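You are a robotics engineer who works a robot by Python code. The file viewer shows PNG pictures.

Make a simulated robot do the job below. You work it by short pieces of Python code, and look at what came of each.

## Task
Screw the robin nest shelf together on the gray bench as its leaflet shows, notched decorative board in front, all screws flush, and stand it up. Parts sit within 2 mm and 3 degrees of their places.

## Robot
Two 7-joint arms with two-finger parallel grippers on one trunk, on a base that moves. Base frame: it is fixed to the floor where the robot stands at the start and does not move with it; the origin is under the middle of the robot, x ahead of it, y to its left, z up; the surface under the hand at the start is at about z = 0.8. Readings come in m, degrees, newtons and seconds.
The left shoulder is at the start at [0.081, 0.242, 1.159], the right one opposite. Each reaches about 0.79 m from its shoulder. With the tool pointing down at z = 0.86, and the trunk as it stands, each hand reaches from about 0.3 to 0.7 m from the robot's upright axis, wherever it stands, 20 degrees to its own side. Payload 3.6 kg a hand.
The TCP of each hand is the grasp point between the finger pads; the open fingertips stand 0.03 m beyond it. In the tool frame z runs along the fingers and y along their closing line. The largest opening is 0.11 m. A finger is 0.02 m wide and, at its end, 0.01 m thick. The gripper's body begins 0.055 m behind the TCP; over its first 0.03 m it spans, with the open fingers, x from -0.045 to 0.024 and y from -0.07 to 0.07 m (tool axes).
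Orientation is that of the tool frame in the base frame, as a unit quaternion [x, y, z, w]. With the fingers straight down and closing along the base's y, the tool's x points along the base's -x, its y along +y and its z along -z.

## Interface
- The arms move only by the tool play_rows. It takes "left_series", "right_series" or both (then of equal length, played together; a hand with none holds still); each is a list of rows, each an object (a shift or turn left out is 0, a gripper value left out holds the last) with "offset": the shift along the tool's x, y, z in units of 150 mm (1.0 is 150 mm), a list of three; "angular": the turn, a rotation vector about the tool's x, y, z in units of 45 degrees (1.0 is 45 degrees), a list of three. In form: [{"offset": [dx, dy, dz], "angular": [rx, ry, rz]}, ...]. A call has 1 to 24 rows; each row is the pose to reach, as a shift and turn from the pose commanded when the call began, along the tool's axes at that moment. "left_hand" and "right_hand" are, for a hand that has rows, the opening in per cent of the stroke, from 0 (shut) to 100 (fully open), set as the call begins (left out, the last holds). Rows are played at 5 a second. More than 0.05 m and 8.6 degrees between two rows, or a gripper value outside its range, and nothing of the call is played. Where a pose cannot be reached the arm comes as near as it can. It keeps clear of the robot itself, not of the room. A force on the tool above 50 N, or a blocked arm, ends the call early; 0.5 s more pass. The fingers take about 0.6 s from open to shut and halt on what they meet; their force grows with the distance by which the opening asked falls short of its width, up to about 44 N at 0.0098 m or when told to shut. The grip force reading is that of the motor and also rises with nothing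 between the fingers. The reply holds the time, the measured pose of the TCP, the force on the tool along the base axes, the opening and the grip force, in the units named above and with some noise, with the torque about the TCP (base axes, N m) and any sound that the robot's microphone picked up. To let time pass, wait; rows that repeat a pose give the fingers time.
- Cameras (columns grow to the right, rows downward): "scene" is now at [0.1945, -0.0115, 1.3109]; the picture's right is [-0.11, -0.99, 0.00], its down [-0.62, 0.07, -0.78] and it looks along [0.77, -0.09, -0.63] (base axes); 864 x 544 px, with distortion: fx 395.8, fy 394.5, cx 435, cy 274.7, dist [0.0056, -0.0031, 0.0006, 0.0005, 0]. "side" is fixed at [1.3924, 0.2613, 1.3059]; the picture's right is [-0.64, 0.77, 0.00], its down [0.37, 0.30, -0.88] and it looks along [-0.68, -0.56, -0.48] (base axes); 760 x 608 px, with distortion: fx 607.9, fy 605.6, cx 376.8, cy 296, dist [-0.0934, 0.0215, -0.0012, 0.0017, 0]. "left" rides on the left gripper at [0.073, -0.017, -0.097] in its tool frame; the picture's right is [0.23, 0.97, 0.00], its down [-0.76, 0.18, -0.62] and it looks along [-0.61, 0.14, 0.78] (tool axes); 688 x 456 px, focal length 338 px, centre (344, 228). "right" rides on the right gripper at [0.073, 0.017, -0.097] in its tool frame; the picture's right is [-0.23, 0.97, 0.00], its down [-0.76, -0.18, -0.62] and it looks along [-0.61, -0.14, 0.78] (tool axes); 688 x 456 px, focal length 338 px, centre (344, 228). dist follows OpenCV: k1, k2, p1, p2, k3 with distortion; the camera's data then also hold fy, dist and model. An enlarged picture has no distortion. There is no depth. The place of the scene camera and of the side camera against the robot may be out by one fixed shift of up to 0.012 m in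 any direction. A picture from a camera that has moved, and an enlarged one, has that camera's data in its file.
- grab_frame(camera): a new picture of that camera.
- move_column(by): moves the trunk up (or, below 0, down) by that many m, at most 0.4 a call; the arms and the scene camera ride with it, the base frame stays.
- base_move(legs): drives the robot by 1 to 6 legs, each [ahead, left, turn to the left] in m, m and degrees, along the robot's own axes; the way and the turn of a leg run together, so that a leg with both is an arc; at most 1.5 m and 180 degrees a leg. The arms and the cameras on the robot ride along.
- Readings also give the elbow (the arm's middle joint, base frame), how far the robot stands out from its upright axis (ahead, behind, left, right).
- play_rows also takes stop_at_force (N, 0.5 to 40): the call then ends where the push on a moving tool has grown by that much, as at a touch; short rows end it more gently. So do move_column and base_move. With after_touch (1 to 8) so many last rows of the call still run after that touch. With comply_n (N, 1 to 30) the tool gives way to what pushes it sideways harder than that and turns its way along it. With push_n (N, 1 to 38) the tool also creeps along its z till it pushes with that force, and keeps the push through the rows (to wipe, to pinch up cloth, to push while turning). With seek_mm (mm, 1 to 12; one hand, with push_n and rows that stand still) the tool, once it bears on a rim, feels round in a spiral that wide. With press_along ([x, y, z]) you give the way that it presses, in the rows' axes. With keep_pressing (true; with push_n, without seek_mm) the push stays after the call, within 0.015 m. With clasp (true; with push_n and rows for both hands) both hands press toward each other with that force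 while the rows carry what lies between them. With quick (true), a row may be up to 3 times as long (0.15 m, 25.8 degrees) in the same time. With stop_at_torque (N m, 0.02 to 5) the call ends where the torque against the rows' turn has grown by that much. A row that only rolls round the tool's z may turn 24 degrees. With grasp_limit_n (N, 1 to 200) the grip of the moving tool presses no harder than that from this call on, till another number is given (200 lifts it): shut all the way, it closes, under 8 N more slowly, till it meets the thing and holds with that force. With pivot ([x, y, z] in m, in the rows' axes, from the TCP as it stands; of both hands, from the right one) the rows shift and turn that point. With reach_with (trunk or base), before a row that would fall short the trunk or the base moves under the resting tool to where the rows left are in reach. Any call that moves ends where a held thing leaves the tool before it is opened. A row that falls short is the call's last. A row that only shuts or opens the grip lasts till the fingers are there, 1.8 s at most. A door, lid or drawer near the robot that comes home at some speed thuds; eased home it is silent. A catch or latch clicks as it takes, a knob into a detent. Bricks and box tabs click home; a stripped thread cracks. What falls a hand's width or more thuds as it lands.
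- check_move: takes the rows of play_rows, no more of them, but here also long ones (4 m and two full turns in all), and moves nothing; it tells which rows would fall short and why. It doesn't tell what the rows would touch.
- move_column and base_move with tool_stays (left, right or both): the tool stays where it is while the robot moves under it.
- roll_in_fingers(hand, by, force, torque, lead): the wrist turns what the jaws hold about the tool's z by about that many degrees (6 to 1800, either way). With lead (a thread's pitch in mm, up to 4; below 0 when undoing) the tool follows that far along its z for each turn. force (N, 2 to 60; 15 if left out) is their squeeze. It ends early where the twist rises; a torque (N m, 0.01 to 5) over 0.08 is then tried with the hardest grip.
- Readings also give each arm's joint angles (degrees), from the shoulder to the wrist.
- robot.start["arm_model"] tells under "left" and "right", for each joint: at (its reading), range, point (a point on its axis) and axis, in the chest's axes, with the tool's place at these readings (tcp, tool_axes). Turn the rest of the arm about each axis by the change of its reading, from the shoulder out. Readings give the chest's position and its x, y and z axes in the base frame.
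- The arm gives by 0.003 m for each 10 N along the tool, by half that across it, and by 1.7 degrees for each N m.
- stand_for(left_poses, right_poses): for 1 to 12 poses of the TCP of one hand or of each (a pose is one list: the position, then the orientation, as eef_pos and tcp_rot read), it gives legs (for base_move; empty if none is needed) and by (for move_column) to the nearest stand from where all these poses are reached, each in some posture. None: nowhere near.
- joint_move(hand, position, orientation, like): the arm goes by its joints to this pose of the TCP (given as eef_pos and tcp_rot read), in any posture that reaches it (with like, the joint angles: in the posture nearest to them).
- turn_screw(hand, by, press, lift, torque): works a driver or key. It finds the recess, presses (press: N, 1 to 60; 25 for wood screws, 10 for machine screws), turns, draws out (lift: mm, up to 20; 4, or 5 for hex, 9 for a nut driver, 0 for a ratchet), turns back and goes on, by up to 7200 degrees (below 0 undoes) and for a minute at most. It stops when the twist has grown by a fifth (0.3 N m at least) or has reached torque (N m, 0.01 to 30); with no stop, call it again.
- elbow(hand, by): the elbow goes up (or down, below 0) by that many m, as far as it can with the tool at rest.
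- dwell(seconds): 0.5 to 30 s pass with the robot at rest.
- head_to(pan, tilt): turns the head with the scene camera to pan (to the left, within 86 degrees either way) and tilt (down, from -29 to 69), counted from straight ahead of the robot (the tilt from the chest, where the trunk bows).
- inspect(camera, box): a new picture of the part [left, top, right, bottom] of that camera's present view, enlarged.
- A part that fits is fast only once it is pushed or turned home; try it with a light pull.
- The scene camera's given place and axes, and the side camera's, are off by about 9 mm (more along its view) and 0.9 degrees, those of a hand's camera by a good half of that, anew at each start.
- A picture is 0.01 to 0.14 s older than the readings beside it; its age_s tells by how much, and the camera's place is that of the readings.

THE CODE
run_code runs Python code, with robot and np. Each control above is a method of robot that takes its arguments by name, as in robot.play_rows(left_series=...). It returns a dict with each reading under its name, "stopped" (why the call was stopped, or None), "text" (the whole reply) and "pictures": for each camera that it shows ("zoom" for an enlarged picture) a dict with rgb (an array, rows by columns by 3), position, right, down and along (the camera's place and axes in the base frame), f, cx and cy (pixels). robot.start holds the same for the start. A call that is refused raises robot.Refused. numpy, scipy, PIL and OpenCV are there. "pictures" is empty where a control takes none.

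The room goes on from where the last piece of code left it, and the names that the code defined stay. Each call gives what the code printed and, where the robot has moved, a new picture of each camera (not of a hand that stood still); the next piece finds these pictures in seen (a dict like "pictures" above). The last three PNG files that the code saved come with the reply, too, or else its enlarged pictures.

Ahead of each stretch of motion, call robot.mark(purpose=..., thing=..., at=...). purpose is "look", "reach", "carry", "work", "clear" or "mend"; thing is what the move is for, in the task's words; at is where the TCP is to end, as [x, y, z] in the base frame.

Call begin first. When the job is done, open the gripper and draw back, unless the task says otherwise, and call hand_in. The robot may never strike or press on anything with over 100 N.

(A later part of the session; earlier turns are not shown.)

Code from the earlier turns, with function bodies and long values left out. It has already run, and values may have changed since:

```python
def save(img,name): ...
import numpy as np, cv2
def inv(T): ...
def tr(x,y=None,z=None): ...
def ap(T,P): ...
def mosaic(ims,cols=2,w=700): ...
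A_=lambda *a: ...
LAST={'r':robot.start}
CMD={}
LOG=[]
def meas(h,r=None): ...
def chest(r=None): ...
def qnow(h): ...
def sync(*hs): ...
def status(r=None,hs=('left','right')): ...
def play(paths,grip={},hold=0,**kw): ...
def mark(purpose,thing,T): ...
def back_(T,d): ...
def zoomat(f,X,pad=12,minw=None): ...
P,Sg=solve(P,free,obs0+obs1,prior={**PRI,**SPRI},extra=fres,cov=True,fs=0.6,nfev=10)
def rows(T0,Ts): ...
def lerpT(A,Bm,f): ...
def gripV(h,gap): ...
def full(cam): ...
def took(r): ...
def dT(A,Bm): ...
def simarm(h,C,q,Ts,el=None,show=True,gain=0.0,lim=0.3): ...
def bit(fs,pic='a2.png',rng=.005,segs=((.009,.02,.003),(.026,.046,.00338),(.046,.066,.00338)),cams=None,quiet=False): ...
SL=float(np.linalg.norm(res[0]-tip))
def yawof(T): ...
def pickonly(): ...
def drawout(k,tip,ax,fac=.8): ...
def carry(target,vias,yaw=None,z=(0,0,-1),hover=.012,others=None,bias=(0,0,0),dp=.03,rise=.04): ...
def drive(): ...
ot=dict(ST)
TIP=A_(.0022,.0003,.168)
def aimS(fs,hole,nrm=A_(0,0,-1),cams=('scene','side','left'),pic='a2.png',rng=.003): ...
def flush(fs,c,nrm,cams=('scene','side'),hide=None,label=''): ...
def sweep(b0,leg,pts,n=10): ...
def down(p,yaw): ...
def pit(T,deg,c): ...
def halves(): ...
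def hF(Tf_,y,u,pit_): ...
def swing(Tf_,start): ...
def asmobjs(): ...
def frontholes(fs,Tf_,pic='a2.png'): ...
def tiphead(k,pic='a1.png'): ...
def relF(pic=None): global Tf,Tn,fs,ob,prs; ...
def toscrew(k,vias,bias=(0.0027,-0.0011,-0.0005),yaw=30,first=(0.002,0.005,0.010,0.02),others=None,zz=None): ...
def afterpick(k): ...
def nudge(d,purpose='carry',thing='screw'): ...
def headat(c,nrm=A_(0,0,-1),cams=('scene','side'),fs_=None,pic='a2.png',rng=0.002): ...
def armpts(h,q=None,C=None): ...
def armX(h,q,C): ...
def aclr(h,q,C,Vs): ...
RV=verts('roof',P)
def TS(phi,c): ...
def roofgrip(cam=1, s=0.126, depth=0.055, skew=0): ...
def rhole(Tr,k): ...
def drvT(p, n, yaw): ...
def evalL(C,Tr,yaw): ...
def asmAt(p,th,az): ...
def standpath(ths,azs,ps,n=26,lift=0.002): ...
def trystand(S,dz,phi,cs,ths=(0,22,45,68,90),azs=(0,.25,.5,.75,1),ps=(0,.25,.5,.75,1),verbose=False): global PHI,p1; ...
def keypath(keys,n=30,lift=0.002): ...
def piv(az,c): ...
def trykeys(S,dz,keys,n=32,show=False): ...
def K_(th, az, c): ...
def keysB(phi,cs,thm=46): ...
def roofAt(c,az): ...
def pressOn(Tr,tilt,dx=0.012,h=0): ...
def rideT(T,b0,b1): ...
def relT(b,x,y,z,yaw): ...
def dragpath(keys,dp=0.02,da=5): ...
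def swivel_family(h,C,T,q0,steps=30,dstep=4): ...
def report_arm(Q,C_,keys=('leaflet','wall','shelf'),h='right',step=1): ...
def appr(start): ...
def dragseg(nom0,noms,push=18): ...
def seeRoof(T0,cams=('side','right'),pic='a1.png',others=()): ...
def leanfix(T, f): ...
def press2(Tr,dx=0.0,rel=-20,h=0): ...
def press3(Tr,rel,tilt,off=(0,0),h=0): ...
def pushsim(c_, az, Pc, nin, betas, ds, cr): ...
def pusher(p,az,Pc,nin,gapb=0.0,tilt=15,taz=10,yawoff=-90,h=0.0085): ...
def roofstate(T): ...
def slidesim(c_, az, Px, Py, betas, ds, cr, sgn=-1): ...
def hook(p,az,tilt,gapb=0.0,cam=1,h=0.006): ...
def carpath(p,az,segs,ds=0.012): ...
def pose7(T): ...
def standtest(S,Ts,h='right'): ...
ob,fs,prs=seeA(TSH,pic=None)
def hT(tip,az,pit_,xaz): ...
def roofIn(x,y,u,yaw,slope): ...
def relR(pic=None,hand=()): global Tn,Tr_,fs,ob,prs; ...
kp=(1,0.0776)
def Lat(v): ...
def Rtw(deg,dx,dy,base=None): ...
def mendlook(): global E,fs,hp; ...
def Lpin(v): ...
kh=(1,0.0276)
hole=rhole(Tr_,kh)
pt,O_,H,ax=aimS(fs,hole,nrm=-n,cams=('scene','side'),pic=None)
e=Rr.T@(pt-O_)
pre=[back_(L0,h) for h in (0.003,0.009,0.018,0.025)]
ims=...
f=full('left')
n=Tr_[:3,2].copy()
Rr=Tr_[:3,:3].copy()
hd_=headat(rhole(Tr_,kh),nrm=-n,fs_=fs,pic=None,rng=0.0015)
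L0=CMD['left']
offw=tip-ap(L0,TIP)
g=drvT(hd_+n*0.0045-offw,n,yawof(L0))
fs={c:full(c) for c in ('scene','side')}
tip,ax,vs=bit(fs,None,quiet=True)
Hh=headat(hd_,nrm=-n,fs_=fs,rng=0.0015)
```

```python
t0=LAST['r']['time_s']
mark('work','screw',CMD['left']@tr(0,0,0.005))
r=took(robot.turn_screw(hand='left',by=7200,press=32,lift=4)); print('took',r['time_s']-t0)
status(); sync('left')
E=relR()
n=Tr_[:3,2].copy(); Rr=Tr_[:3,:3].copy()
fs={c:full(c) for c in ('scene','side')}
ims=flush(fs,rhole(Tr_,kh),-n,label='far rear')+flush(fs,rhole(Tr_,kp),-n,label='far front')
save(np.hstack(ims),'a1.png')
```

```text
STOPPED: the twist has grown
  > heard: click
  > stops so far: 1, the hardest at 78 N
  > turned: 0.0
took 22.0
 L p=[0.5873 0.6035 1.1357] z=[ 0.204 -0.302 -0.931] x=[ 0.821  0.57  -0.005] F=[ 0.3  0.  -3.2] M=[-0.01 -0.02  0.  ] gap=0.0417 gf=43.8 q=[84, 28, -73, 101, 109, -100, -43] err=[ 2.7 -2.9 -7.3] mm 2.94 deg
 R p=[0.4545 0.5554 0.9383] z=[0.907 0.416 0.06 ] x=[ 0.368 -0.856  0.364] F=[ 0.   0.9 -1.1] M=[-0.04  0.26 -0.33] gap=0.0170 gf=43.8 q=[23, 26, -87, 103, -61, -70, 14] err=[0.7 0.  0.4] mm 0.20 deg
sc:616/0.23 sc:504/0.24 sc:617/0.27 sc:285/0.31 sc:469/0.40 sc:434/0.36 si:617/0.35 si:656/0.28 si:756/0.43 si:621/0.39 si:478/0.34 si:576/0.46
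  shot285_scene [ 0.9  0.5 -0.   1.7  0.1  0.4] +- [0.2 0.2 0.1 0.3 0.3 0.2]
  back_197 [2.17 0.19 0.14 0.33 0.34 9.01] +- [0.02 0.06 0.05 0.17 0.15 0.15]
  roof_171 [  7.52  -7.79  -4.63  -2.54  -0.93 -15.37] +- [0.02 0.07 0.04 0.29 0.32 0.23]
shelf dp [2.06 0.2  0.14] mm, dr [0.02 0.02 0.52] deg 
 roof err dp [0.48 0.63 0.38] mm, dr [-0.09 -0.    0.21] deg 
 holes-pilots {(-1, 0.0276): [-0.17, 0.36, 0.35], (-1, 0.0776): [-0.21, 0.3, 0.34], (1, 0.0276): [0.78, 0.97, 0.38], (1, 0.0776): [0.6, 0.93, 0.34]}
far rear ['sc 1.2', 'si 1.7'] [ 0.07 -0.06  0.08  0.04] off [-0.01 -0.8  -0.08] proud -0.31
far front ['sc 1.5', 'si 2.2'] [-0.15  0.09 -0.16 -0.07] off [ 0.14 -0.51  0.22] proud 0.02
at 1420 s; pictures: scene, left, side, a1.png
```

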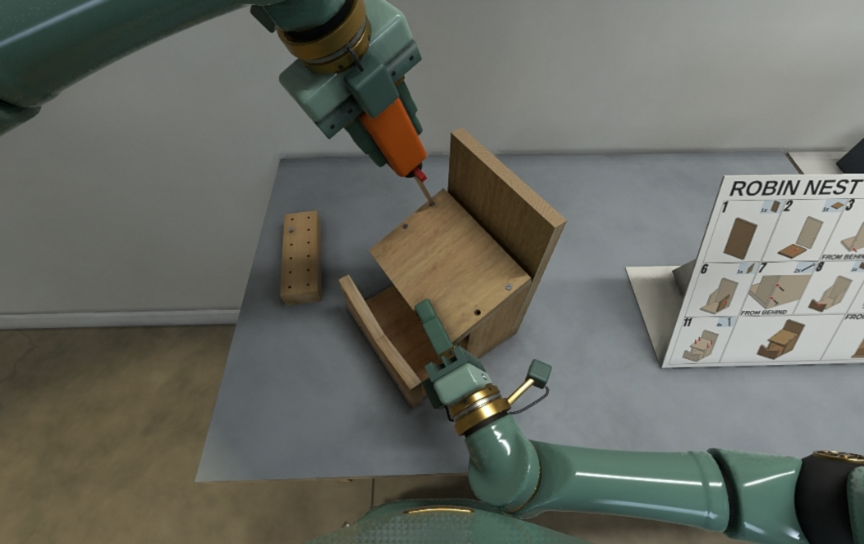

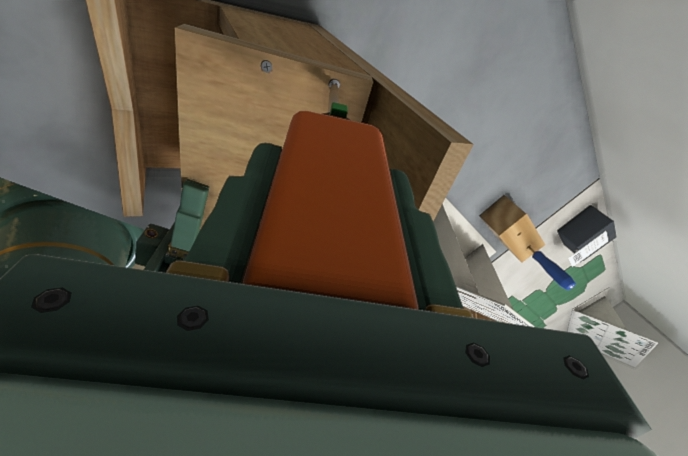

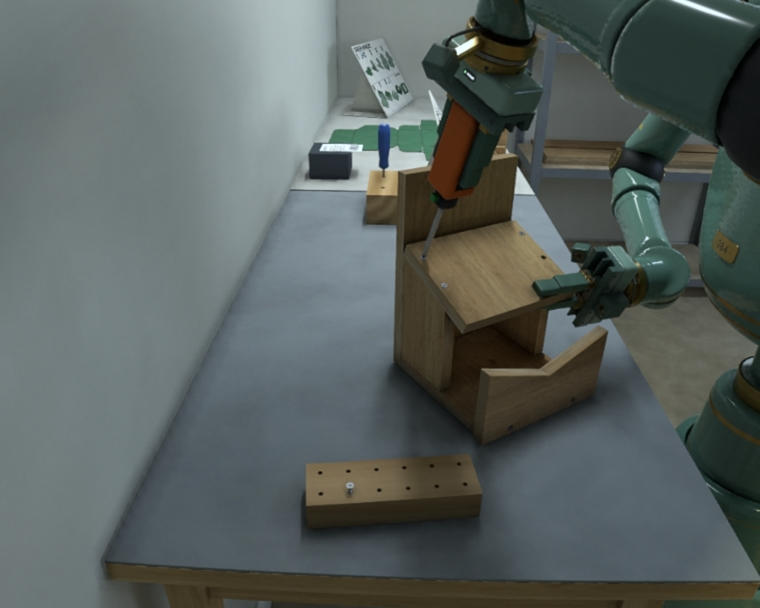

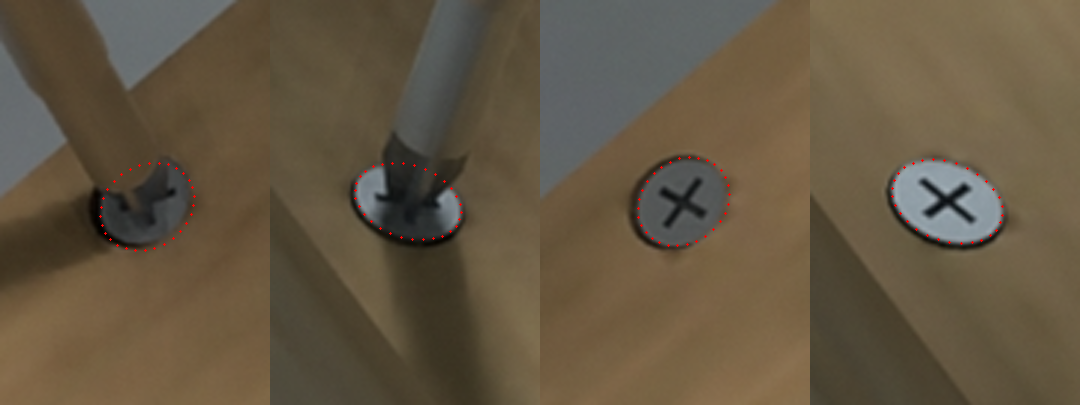

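```python
for i,r in enumerate(LOG):
    s=r.get('stopped') or ''
    hl=[l for l in r['text'].split('\n') if l.startswith('heard') or l.startswith('turned') or 'amiss' in l]
    if any(l.startswith('turned') or l.startswith('heard') for l in hl):
        print(i,round(r['time_s']),s[:60],hl)
print(LOG[-1]['text'])
```

```text
66 189  ['turned: 0.0']
72 225 the driver has come to a stand: the screw is home, or wants  ['turned: 0.0']
76 267  ['turned: 0.0']
81 312  ['turned: 0.0']
98 407 the driver has come to a stand: the screw is home, or wants  ['turned: 0.0']
102 453  ['turned: 0.0']
124 543  ['turned: 0.0']
127 581 the driver has come to a stand: the screw is home, or wants  ['turned: 0.0']
136 643 the driver has come to a stand: the screw is home, or wants  ['turned: 0.0']
138 672  ['turned: 0.0']
147 770 the bit has found no recess ['turned: 0.0']
152 810 the driver has come to a stand: the screw is home, or wants  ['turned: 0.0']
154 841 the driver has come to a stand: the screw is home, or wants  ['turned: 0.0']
178 931  ['turned: 0.0']
186 987  ['turned: 0.0']
190 1026 the driver has come to a stand: the screw is home, or wants  ['turned: 0.0']
192 1055 the driver has come to a stand: the screw is home, or wants  ['turned: 0.0']
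234 1189  ['turned: 0.0']
244 1244  ['turned: 0.0']
248 1285 the driver has come to a stand: the screw is home, or wants  ['turned: 0.0']
257 1328 the driver has come to a stand: the screw is home, or wants  ['turned: 0.0']
261 1357  ['turned: 0.0']
265 1395 the driver has come to a stand: the screw is home, or wants  ['turned: 0.0']
268 1420 the twist has grown ['heard: click', 'turned: 0.0']
time_s: 1419.5
left_eef_pos: [0.8365, -0.0971, 1.1357]
left_tcp_rot: [0.971, -0.15, -0.031, 0.183]
left_wrist_force: [0.2, -0.2, -3.2]
left_moment: [-0.02, 0.0, 0.0]
left_finger_gap: 0.0417
left_finger_force: 43.8
left_joint angles: [84.5, 27.6, -72.8, 100.6, 109.1, -100.3, -43.3]
left_elbow: [0.9901, 0.2193, 1.2465]
right_eef_pos: [0.7173, -0.0212, 0.9383]
right_tcp_rot: [0.457, -0.511, 0.682, -0.254]
right_wrist_force: [0.7, 0.5, -1.1]
right_moment: [0.18, 0.19, -0.33]
right_finger_gap: 0.017
right_finger_force: 43.8
right_joint angles: [22.9, 26.4, -87.3, 103.1, -61.2, -70.3, 13.6]
right_elbow: [0.3029, -0.0664, 1.0095]
trunk travel left (down, up): [-0.402, 0.361]
robot x, y, heading: [0.5021, 0.2648, -52.7]
stands out: [0.542, 0.302, 0.43, 0.412]
chest position: [0.516, 0.2428, 1.2882]
chest axes: [[0.6051, -0.7929, -0.0722], [0.795, 0.6066, 0.0], [0.0438, -0.0574, 0.9974]]
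head pan, tilt: [0.1, 57.0]
heard: click
stops so far: 1, the hardest at 78 N
turned: 0.0
stopped: the twist has grown
at 1420 s; pictures: none, as the robot has not moved
```

```python
k=(4,1)
TSH=ob['T'](P).copy()
ot['roof']=[ap(Tr_,RV)]
oth={k_:ot[k_] for k_ in ['shelf','roof','R','wall','blk']}
pl=toscrew(k,[(0.635,0.69,1.01),(0.682,0.785,0.93)],bias=(0.0012,-0.0005,0.0),yaw=30,others=oth)
print([ap(T,TIP).round(3).tolist() for T in pl])
mark('reach','screw',pl[-1])
play({'left':pl})
status()
tip,ax,H=tiphead(k)
```

```text
clear  11 {'shelf': '74@0', 'roof': '59@0', 'R': '160@0', 'wall': '148@10', 'blk': '3@10'}
L err 0.000 end [78, 26, -73, 53, 109, -109, -89] min [78, 26, -75, 53, 109, -120, -89] max [93, 35, -72, 102, 129, -100, -42] elbow [0.43 0.91 1.22] wrist [0.7  0.81 1.2 ]
[[0.623, 0.554, 0.981], [0.623, 0.555, 0.984], [0.622, 0.557, 0.989], [0.619, 0.56, 0.998], [0.613, 0.584, 1.019], [0.62, 0.63, 1.015], [0.63, 0.673, 1.012], [0.644, 0.713, 1.002], [0.661, 0.743, 0.978], [0.676, 0.768, 0.949], [0.687, 0.792, 0.918], [0.696, 0.809, 0.885], [0.696, 0.809, 0.863], [0.696, 0.809, 0.851], [0.697, 0.81, 0.847], [0.697, 0.81, 0.846]]
  > stops so far: 1, the hardest at 78 N
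 L p=[0.6956 0.8109 1.0161] z=[-0.012 -0.008 -1.   ] x=[ 0.865  0.502 -0.014] F=[ 0.2  0.4 -2.9] M=[ 0.02 -0.    0.  ] gap=0.0417 gf=44.4 q=[78, 27, -73, 55, 109, -110, -88] err=[-1.   1.1  2.4] mm 0.15 deg
 R p=[0.4543 0.5552 0.9382] z=[0.906 0.418 0.059] x=[ 0.371 -0.855  0.364] F=[-0.4  0.1 -0.7] M=[-0.05  0.31 -0.26] gap=0.0170 gf=43.5 q=[23, 26, -87, 103, -61, -70, 14] err=[ 0.6 -0.2  0.3] mm 0.28 deg
  tip [0.6932 0.8128 0.8481] vs cmd [-3.34  3.24  2.44] axis [-0.002  0.009 -1.   ]
['sc 1.9', 'si 3.2', 'le 3.3'] [ 0.33 -0.09  0.44  0.29 -0.21  0.65 -0.41] tip-head [-1.95  1.79  7.11]
at 1424 s; pictures: scene, left, side
```

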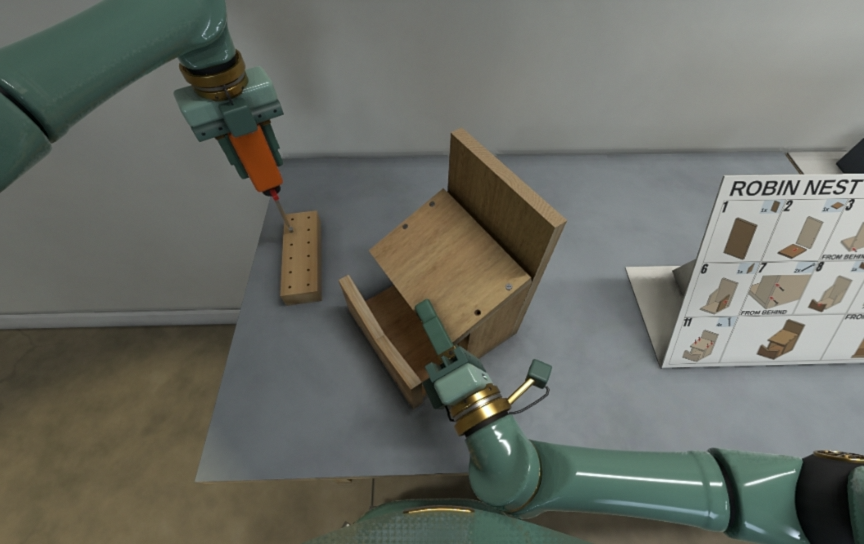

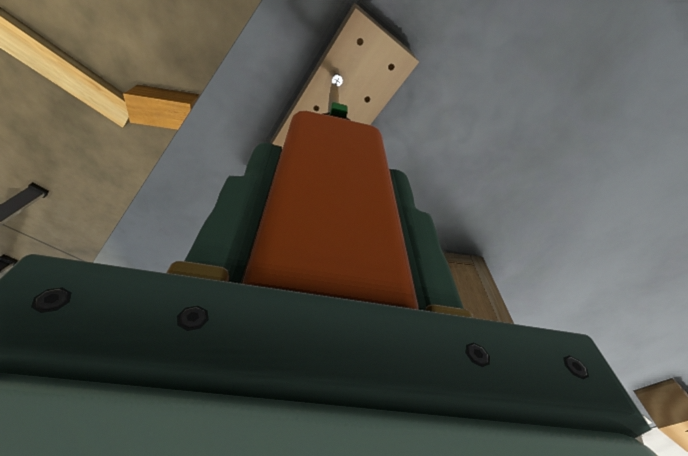

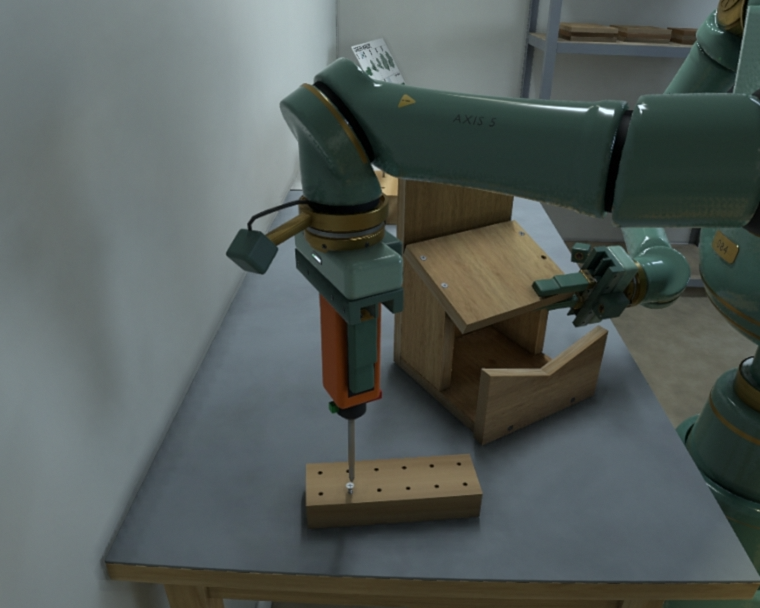

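```python
nudge((0.0019,-0.0018,-0.0012),'reach')
tip,ax,H=tiphead(k)
E=relR()
n=Tr_[:3,2].copy(); Rr=Tr_[:3,:3].copy()
fs={c:full(c) for c in ('scene','side')}
ims=flush(fs,rhole(Tr_,(1,0.0276)),-n,label='far rear')+flush(fs,rhole(Tr_,kp),-n,label='far front')+flush(fs,rhole(Tr_,(-1,0.0276)),-n,label='near rear')
save(np.hstack(ims),'a1.png')
```

```text
> stops so far: 1, the hardest at 78 N
  tip [0.6961 0.8102 0.8466] vs cmd [-2.36  2.44  2.13] axis [ 0.001  0.002 -1.   ]
['sc 1.9', 'si 3.1', 'le 3.3'] [ 0.33 -0.13  0.4   0.34 -0.21  0.44 -0.39] tip-head [ 0.89 -0.83  5.65]
sc:614/0.24 sc:505/0.19 sc:618/0.28 sc:279/0.31 sc:473/0.39 sc:431/0.34 si:591/0.32 si:574/0.28 si:754/0.42 si:603/0.38 si:484/0.30 si:584/0.46
  shot288_scene [ 0.9  0.4 -0.1  1.6 -0.1  0.5] +- [0.2 0.2 0.1 0.3 0.3 0.2]
  back_198 [ 0.    0.17  0.07 -0.28 -0.08  2.15] +- [0.02 0.07 0.06 0.18 0.16 0.15]
  roof_171 [  7.39  -7.72  -4.62  -2.67  -1.35 -13.24] +- [0.02 0.07 0.04 0.29 0.31 0.23]
shelf dp [-0.    0.12  0.07] mm, dr [-0.02 -0.    0.12] deg 
 roof err dp [0.47 0.64 0.35] mm, dr [-0.09 -0.02  0.2 ] deg 
 holes-pilots {(-1, 0.0276): [-0.17, 0.38, 0.29], (-1, 0.0776): [-0.2, 0.32, 0.28], (1, 0.0276): [0.78, 0.97, 0.37], (1, 0.0776): [0.6, 0.92, 0.33]}
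far rear ['sc 1.4', 'si 1.9'] [-0.12  0.1  -0.13 -0.07] off [ 0.17 -0.72  0.1 ] proud -0.16
far front ['sc 1.4', 'si 2.1'] [-0.14  0.08 -0.15 -0.06] off [ 0.15 -0.53  0.19] proud -0.02
near rear ['sc 1.8', 'si 1.4'] [ 0.05 -0.05  0.07  0.02] off [ 0.17 -0.23  0.13] proud 0.01
at 1424 s; pictures: scene, left, side, a1.png
```

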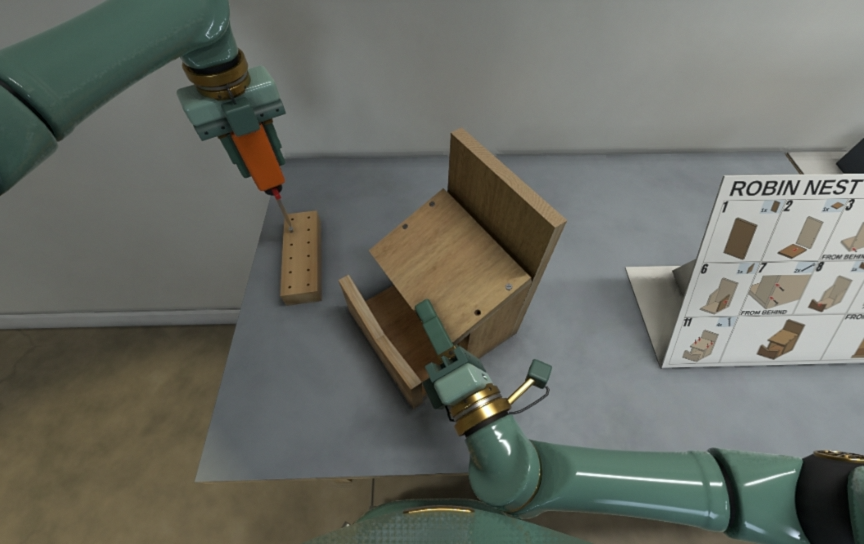

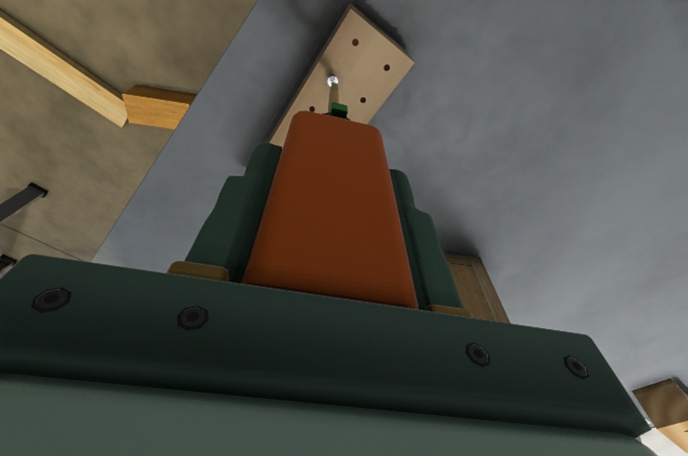

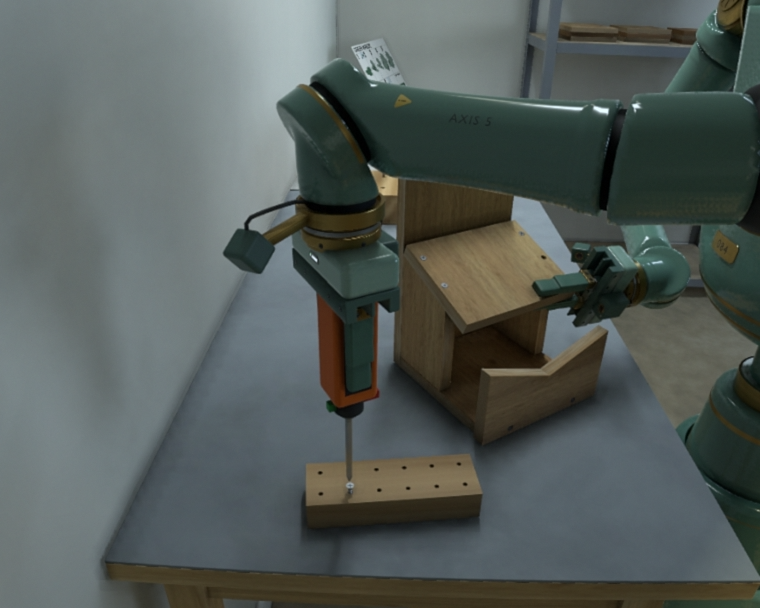

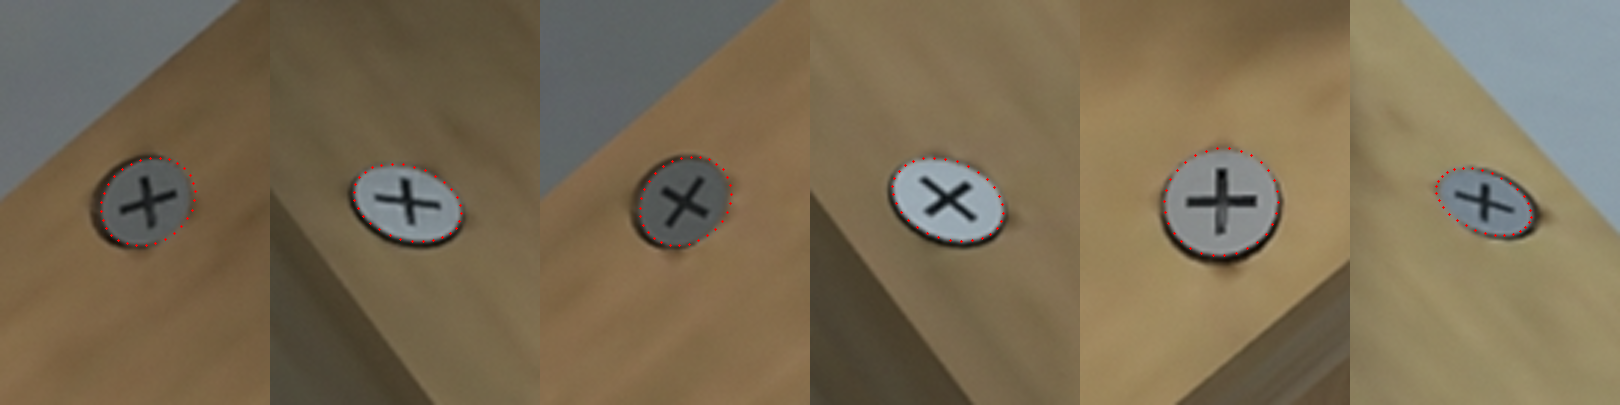

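```python
pickonly()
status(hs=['right'])
pt,tip,ax=afterpick(k)
```

```text
> left_mean force: [-0.07, 0.11, -3.08]
  > right_mean force: [-1.02, 0.1, -0.1]
  > stops so far: 1, the hardest at 78 N
  > turned: 0.0
took 38.7 s, turned 66.2
 L p=[0.7009 0.8089 1.0266] z=[-0.02  -0.005 -1.   ] x=[-0.111  0.994 -0.003] F=[-0.  -0.7 -3.5] M=[ 0.02 -0.02  0.01] gap=0.0417 gf=43.9 q=[81, 26, -75, 52, 111, -110, -23] err=[0. 0. 0.] mm 0.00 deg
 R p=[0.4541 0.5553 0.9383] z=[0.904 0.423 0.06 ] x=[ 0.374 -0.852  0.365] F=[-0.4  0.  -0.1] M=[-0.12  0.34 -0.18] gap=0.0170 gf=43.9 q=[23, 27, -88, 103, -61, -70, 14] err=[ 0.4 -0.1  0.4] mm 0.50 deg
  tip [0.6969 0.8089 0.8586] vs cmd [-0.67 -1.35  0.02] axis [-0.024  0.006 -1.   ]
  screw ['scene -1.84 q1.4', 'side -0.80 q2.1', 'left 1.20 q2.5']
[0.6961 0.809  0.8233] [0.6969 0.8089 0.8586] [-0.0227  0.0016 -0.9998] [0.6955 0.8106 0.8411]
at 1463 s; pictures: scene, left, side, a1.png
```

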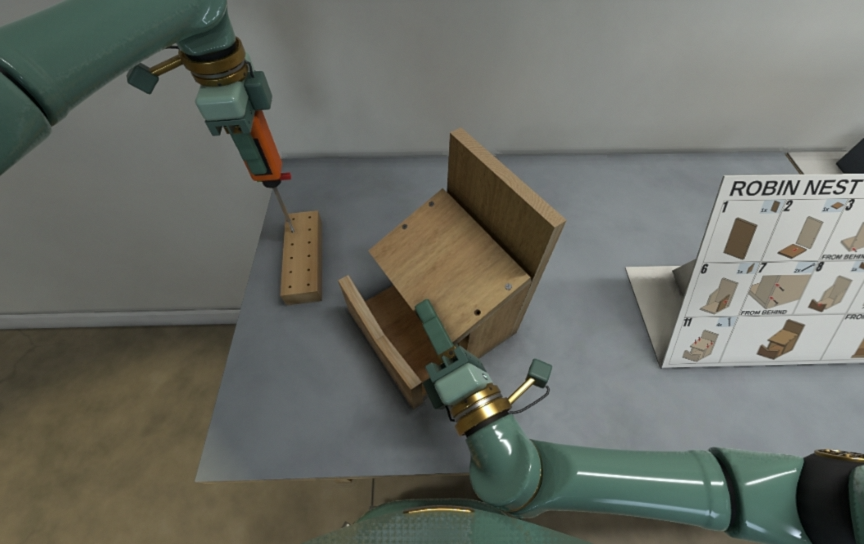

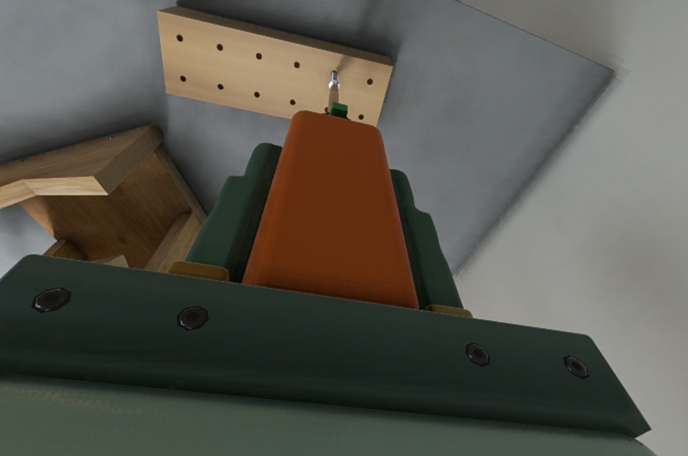

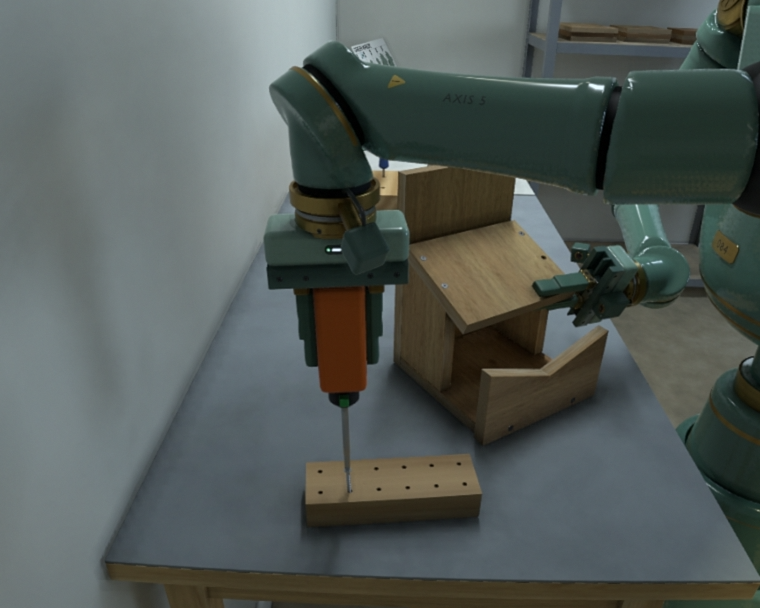

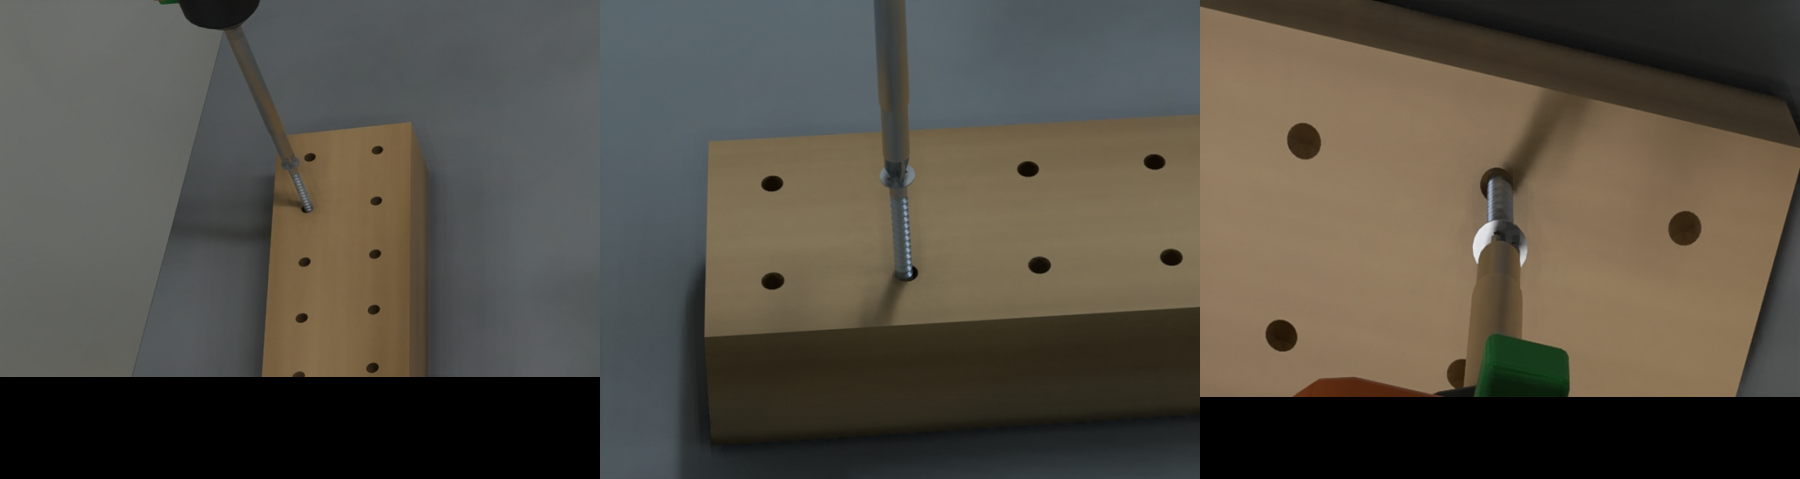

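```python
drawout(k,tip,ax,fac=0.5)
kh=(-1,0.0776); hole=rhole(Tr_,kh); n=Tr_[:3,2].copy(); Rr=Tr_[:3,:3].copy()
ot['R']=[ap(meas('right'),v) for v in gripV('right',0.017)]
oth={k_:ot[k_] for k_ in ['shelf','roof','R','wall']}
pl=carry(hole,[(0.635,0.71,1.0),(0.535,0.595,1.03),tuple(hole+n*0.064+Rr@A_(0.016,0,0))],yaw=30,z=-n,hover=0.006,others=oth,bias=(0.002,0.001,0),rise=0.03)
q,out=simarm('left',chest(),qnow('left'),pl)
print([(ap(inv(Tr_),ap(T,TIP+A_(0,0,SL)))*1e3).round(0).tolist() for T in pl[6:]])
c=robot.check_move(left_series=rows(CMD['left'],pl)); print(c['text'][:600])
fs={c:full(c) for c in ('scene','side','left')}
save(mosaic([zoomat(fs[c],np.array([ap(meas('left'),TIP),ap(meas('left'),TIP+A_(0,0,0.036))]),10)['rgb'] for c in fs],3,600),'a1.png')
```

```text
centre by [-0.41  0.8   0.  ]
  > stops so far: 1, the hardest at 78 N
clear screw 20 {'shelf': '16@19', 'roof': '-1@19', 'R': '31@14', 'wall': '232@0'}
clear  20 {'shelf': '58@19', 'roof': '41@19', 'R': '42@19', 'wall': '170@0'}
L err 0.000 end [87, 24, -73, 133, 114, -111, -7] min [85, 24, -75, 53, 114, -122, -19] max [93, 34, -70, 133, 129, -111, -7] elbow [0.44 0.9  1.26] wrist [0.37 0.63 1.33]
[[184.0, 144.0, 44.0], [157.0, 131.0, 48.0], [130.0, 119.0, 52.0], [103.0, 108.0, 54.0], [74.0, 98.0, 56.0], [45.0, 91.0, 57.0], [16.0, 86.0, 57.0], [-11.0, 85.0, 56.0], [-39.0, 84.0, 54.0], [-66.0, 78.0, 47.0], [-75.0, 78.0, 34.0], [-79.0, 77.0, 27.0], [-81.0, 77.0, 24.0], [-81.0, 77.0, 23.0]]
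every row is in reach
at 1465 s; pictures: scene, left, side, a1.png
```

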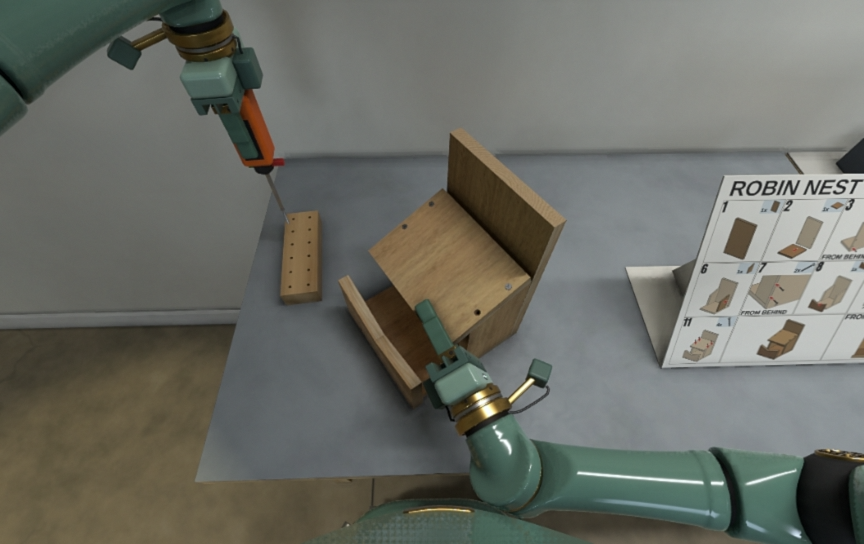

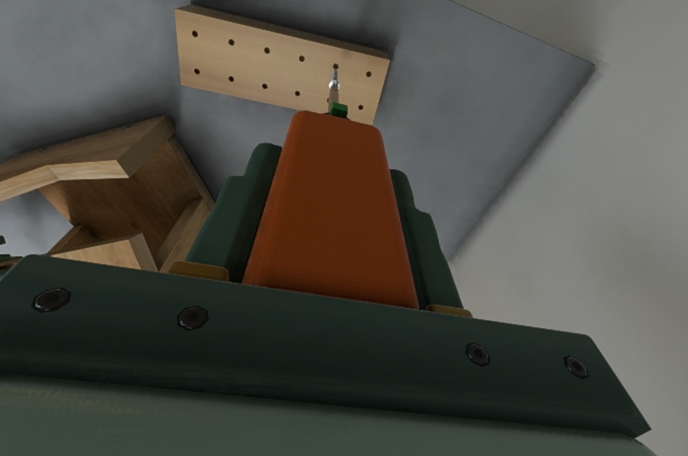

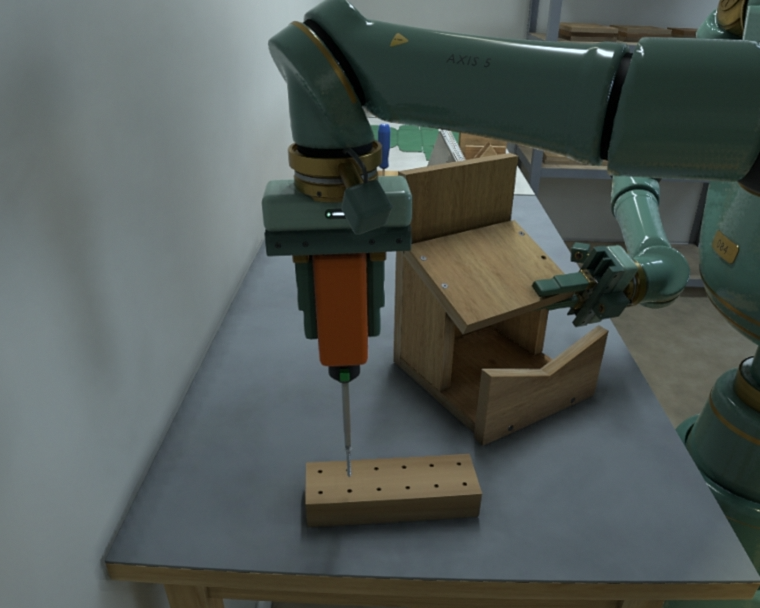

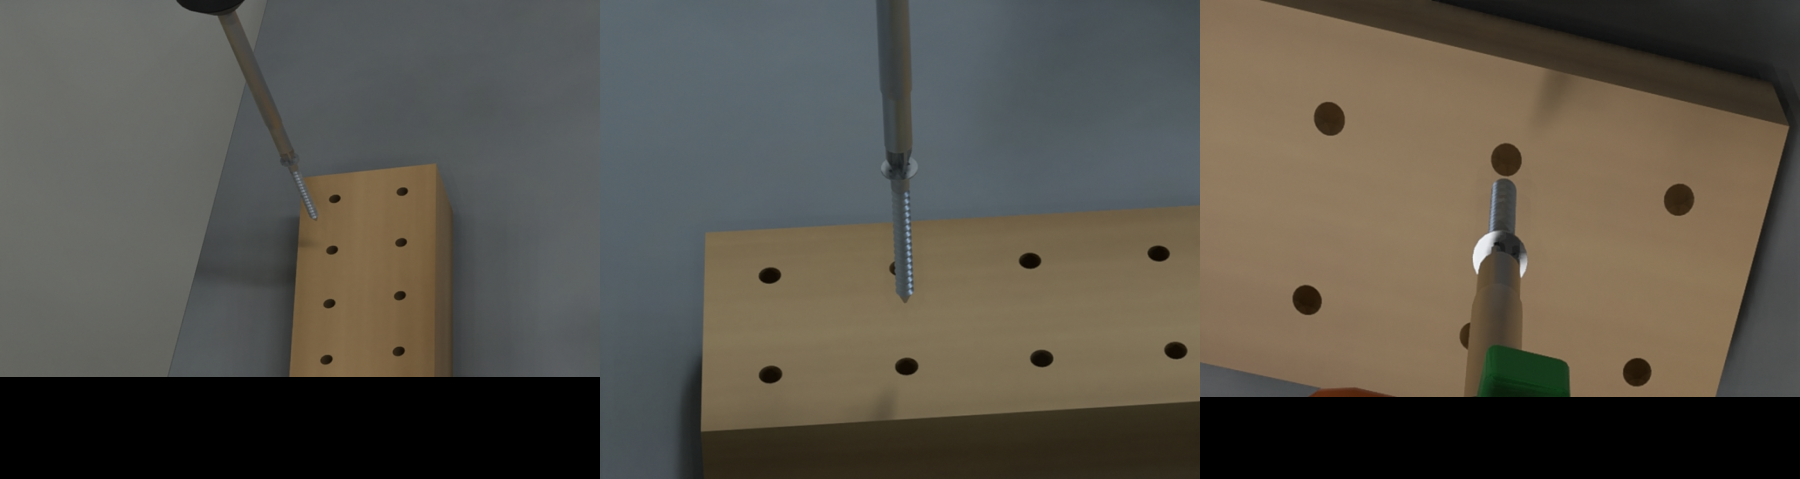

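```python
mark('carry','screw',pl[-1])
play({'left':pl})
status()
E=relR()
hole=rhole(Tr_,kh)
fs={c:full(c) for c in ('scene','side')}
pt,O_,H,ax=aimS(fs,hole,nrm=-n,cams=('scene','side'))
print('pt-hole (roof frame)',(Rr.T@(pt-O_)*1e3).round(2),'head',(Rr.T@(H-O_)*1e3).round(2),'axis',(Rr.T@ax).round(3),'tool',(Rr.T@meas('left')[:3,2]).round(3))
```

```text
> stops so far: 1, the hardest at 78 N
 L p=[0.4134 0.5679 1.1575] z=[ 0.203 -0.308 -0.929] x=[0.862 0.506 0.02 ] F=[ 0.4  0.3 -2.7] M=[ 0.05 -0.02  0.02] gap=0.0417 gf=43.6 q=[87, 23, -72, 133, 115, -112, -6] err=[-0.3  1.2  0.1] mm 0.12 deg
 R p=[0.4542 0.5552 0.9383] z=[0.904 0.424 0.06 ] x=[ 0.376 -0.852  0.364] F=[-0.2 -0.4 -0.1] M=[-0.05  0.31 -0.08] gap=0.0170 gf=43.8 q=[23, 27, -87, 104, -61, -70, 13] err=[ 0.5 -0.2  0.4] mm 0.55 deg
sc:512/0.30 sc:409/0.22 sc:571/0.32 sc:147/0.41 sc:461/0.49 sc:399/0.37 si:621/0.29 si:695/0.26 si:752/0.40 si:623/0.33 si:490/0.25 si:574/0.43
  shot293_scene [0.8 0.2 0.  1.1 0.4 0.6] +- [0.2 0.2 0.1 0.3 0.3 0.2]
  back_199 [ 0.21  0.71 -0.05 -0.38  0.05  5.04] +- [0.02 0.06 0.05 0.18 0.15 0.16]
  roof_171 [ 7.45 -7.15 -4.66 -3.08 -2.07 -9.33] +- [0.02 0.07 0.04 0.3  0.33 0.24]
shelf dp [ 0.17  0.63 -0.06] mm, dr [-0.02  0.    0.29] deg 
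 roof err dp [0.65 0.69 0.52] mm, dr [-0.13 -0.07  0.24] deg 
 holes-pilots {(-1, 0.0276): [-0.02, 0.37, 0.37], (-1, 0.0776): [-0.08, 0.3, 0.32], (1, 0.0276): [0.94, 1.08, 0.59], (1, 0.0776): [0.72, 1.04, 0.51]}
  tip [0.4471 0.5161 1.0013] vs cmd [-3.    0.17 -0.13] axis [ 0.21  -0.307 -0.928]
  head ['sc 2.8', 'si 3.0'] [ 0. -0.  0.  0.] vs shaft [ 0.36 -0.09 -0.83] 
  hole ['sc 2.6', 'si 3.0'] [-0.01  0.02 -0.02  0.02 -0.04] vs model [-0.25  0.02  0.03]
pt-hole (roof frame) [0.24 1.2  5.52] head [-0.07  1.26 43.47] axis [ 0.008 -0.002 -1.   ] tool [-0.002  0.001 -1.   ]
at 1470 s; pictures: scene, left, side, a2.png
```

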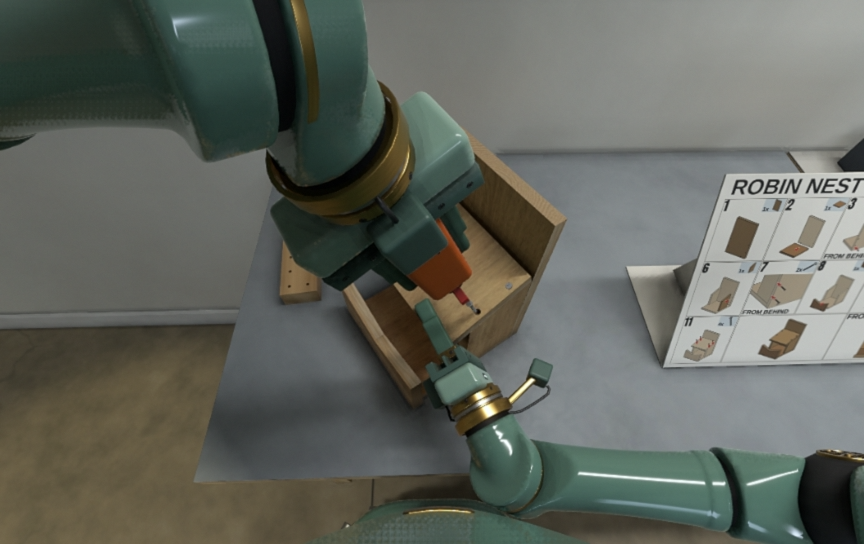

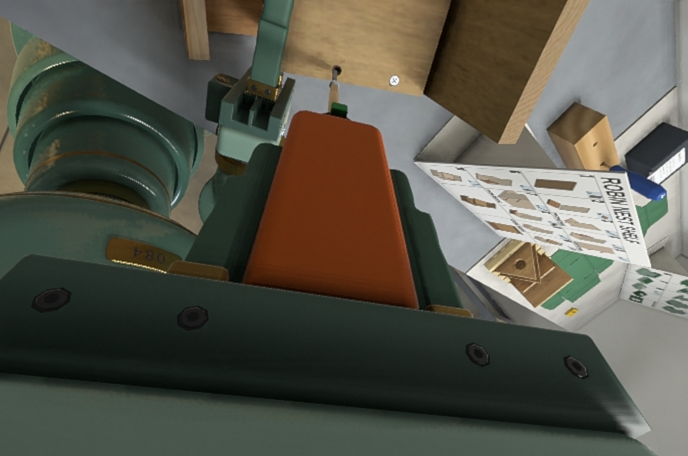

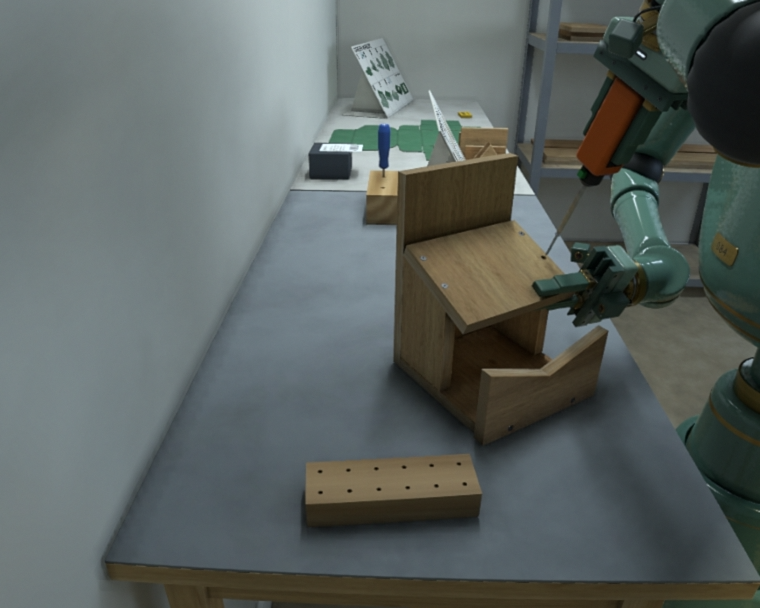

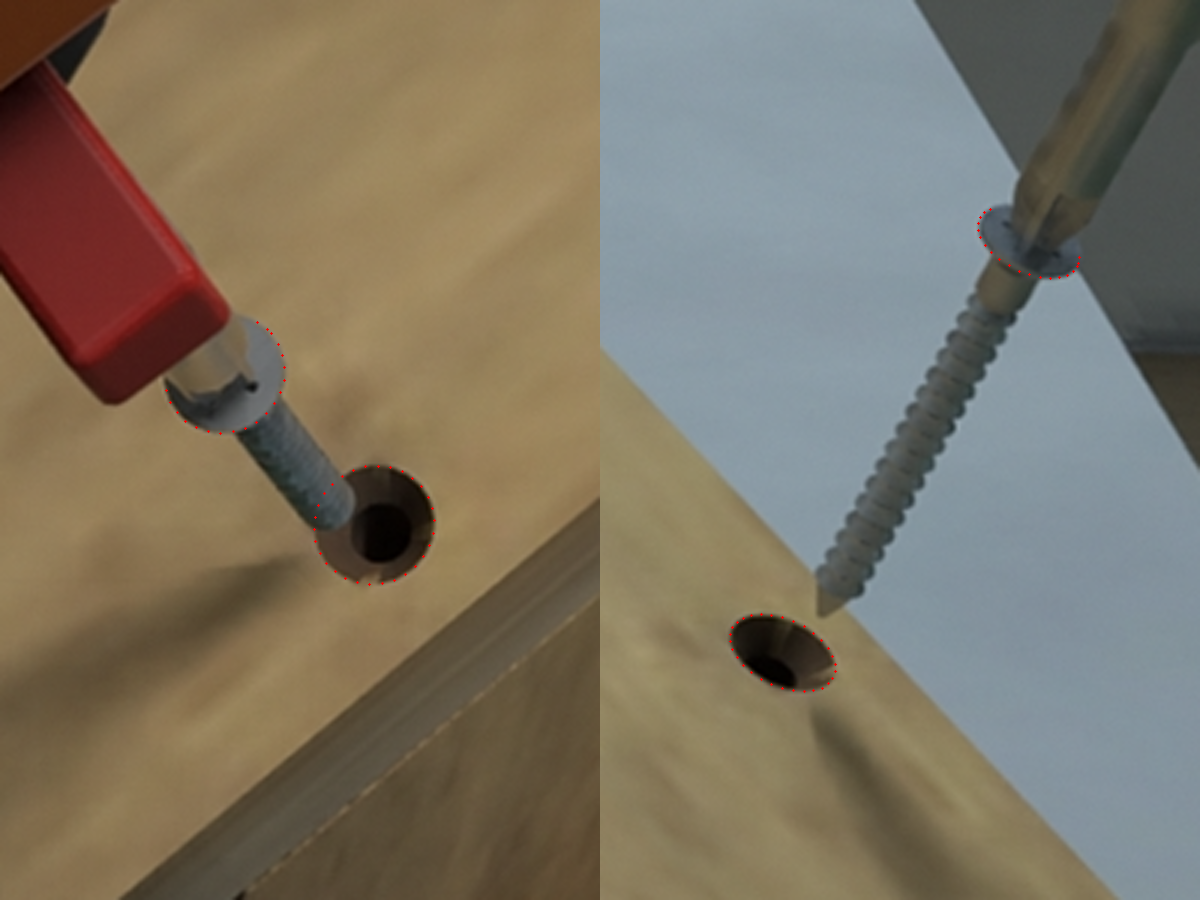

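```python
nudge(Rr@A_(-0.0001,-0.0011,-0.0005))
fs={c:full(c) for c in ('scene','side')}
pt,O_,H,ax=aimS(fs,hole,nrm=-n,cams=('scene','side'),pic=None)
e=Rr.T@(pt-O_); print('pt-hole (roof frame)',(e*1e3).round(2))
if np.linalg.norm(e[:2])<0.0012:
    t0=LAST['r']['time_s']
    mark('work','screw',CMD['left']@tr(0,0,0.04))
    r=took(robot.turn_screw(hand='left',by=7200,press=30,lift=15)); print('took',r['time_s']-t0)
    status(); sync('left')
    E=relR()
    fs={c:full(c) for c in ('scene','side')}
    ims=flush(fs,rhole(Tr_,kh),-n,label='near front')
    save(np.hstack(ims),'a1.png')
```

```text
> stops so far: 1, the hardest at 78 N
  tip [0.4482 0.5166 1.0024] vs cmd [-2.47  1.75  1.02] axis [ 0.209 -0.309 -0.928]
  head ['sc 2.7', 'si 3.0'] [ 0.29 -0.15  0.32  0.06] vs shaft [-0.03 -0.59 -1.25] 
  hole ['sc 2.6', 'si 3.1'] [ 0.31 -0.1   0.31  0.15 -0.18] vs model [-0.37  0.82  0.04]
pt-hole (roof frame) [ 0.43 -0.1   5.72]
STOPPED: the driver has come to a stand: the screw is home, or wants a harder push
  > stops so far: 1, the hardest at 78 N
  > turned: 0.0
took 28.0
 L p=[0.4228 0.5534 1.1203] z=[ 0.199 -0.307 -0.93 ] x=[0.847 0.531 0.006] F=[ 1.   0.3 -3.2] M=[0.05 0.01 0.04] gap=0.0417 gf=43.7 q=[82, 22, -76, 130, 106, -110, -8] err=[  8.5 -12.3 -37. ] mm 1.82 deg
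 R p=[0.4545 0.5551 0.9383] z=[0.905 0.42  0.061] x=[ 0.372 -0.854  0.363] F=[-0.3 -0.5 -1.8] M=[-0.07  0.3  -0.15] gap=0.0170 gf=44.1 q=[23, 27, -87, 104, -61, -70, 13] err=[ 0.8 -0.3  0.4] mm 0.33 deg
sc:474/0.69 sc:411/0.67 sc:494/0.72 sc:118/0.84 sc:386/0.61 sc:337/0.68 si:642/0.32 si:715/0.25 si:765/0.35 si:644/0.37 si:505/0.26 si:581/0.44
  shot295_scene [ 2.1 10.8 -1.8 22.7 -3.2 -1.7] +- [0.2 0.2 0.1 0.4 0.4 0.3]
  back_200 [ 0.57  0.4  -0.25 -0.2   1.02  2.73] +- [0.02 0.06 0.05 0.18 0.15 0.16]
  roof_171 [  7.95  -7.09  -4.55  -3.22  -2.28 -10.06] +- [0.02 0.07 0.04 0.3  0.32 0.24]
shelf dp [ 0.4   0.36 -0.24] mm, dr [-0.01  0.06  0.16] deg 
 roof err dp [0.88 0.82 0.9 ] mm, dr [-0.19 -0.15  0.31] deg 
 holes-pilots {(-1, 0.0276): [0.18, 0.4, 0.62], (-1, 0.0776): [0.06, 0.33, 0.52], (1, 0.0276): [1.13, 1.31, 1.07], (1, 0.0776): [0.86, 1.26, 0.94]}
near front ['sc 1.4', 'si 1.4'] [ 0.21 -0.11  0.23  0.05] off [-0.64 -0.1   0.12] proud 0.21
at 1499 s; pictures: scene, left, side, a1.png
```

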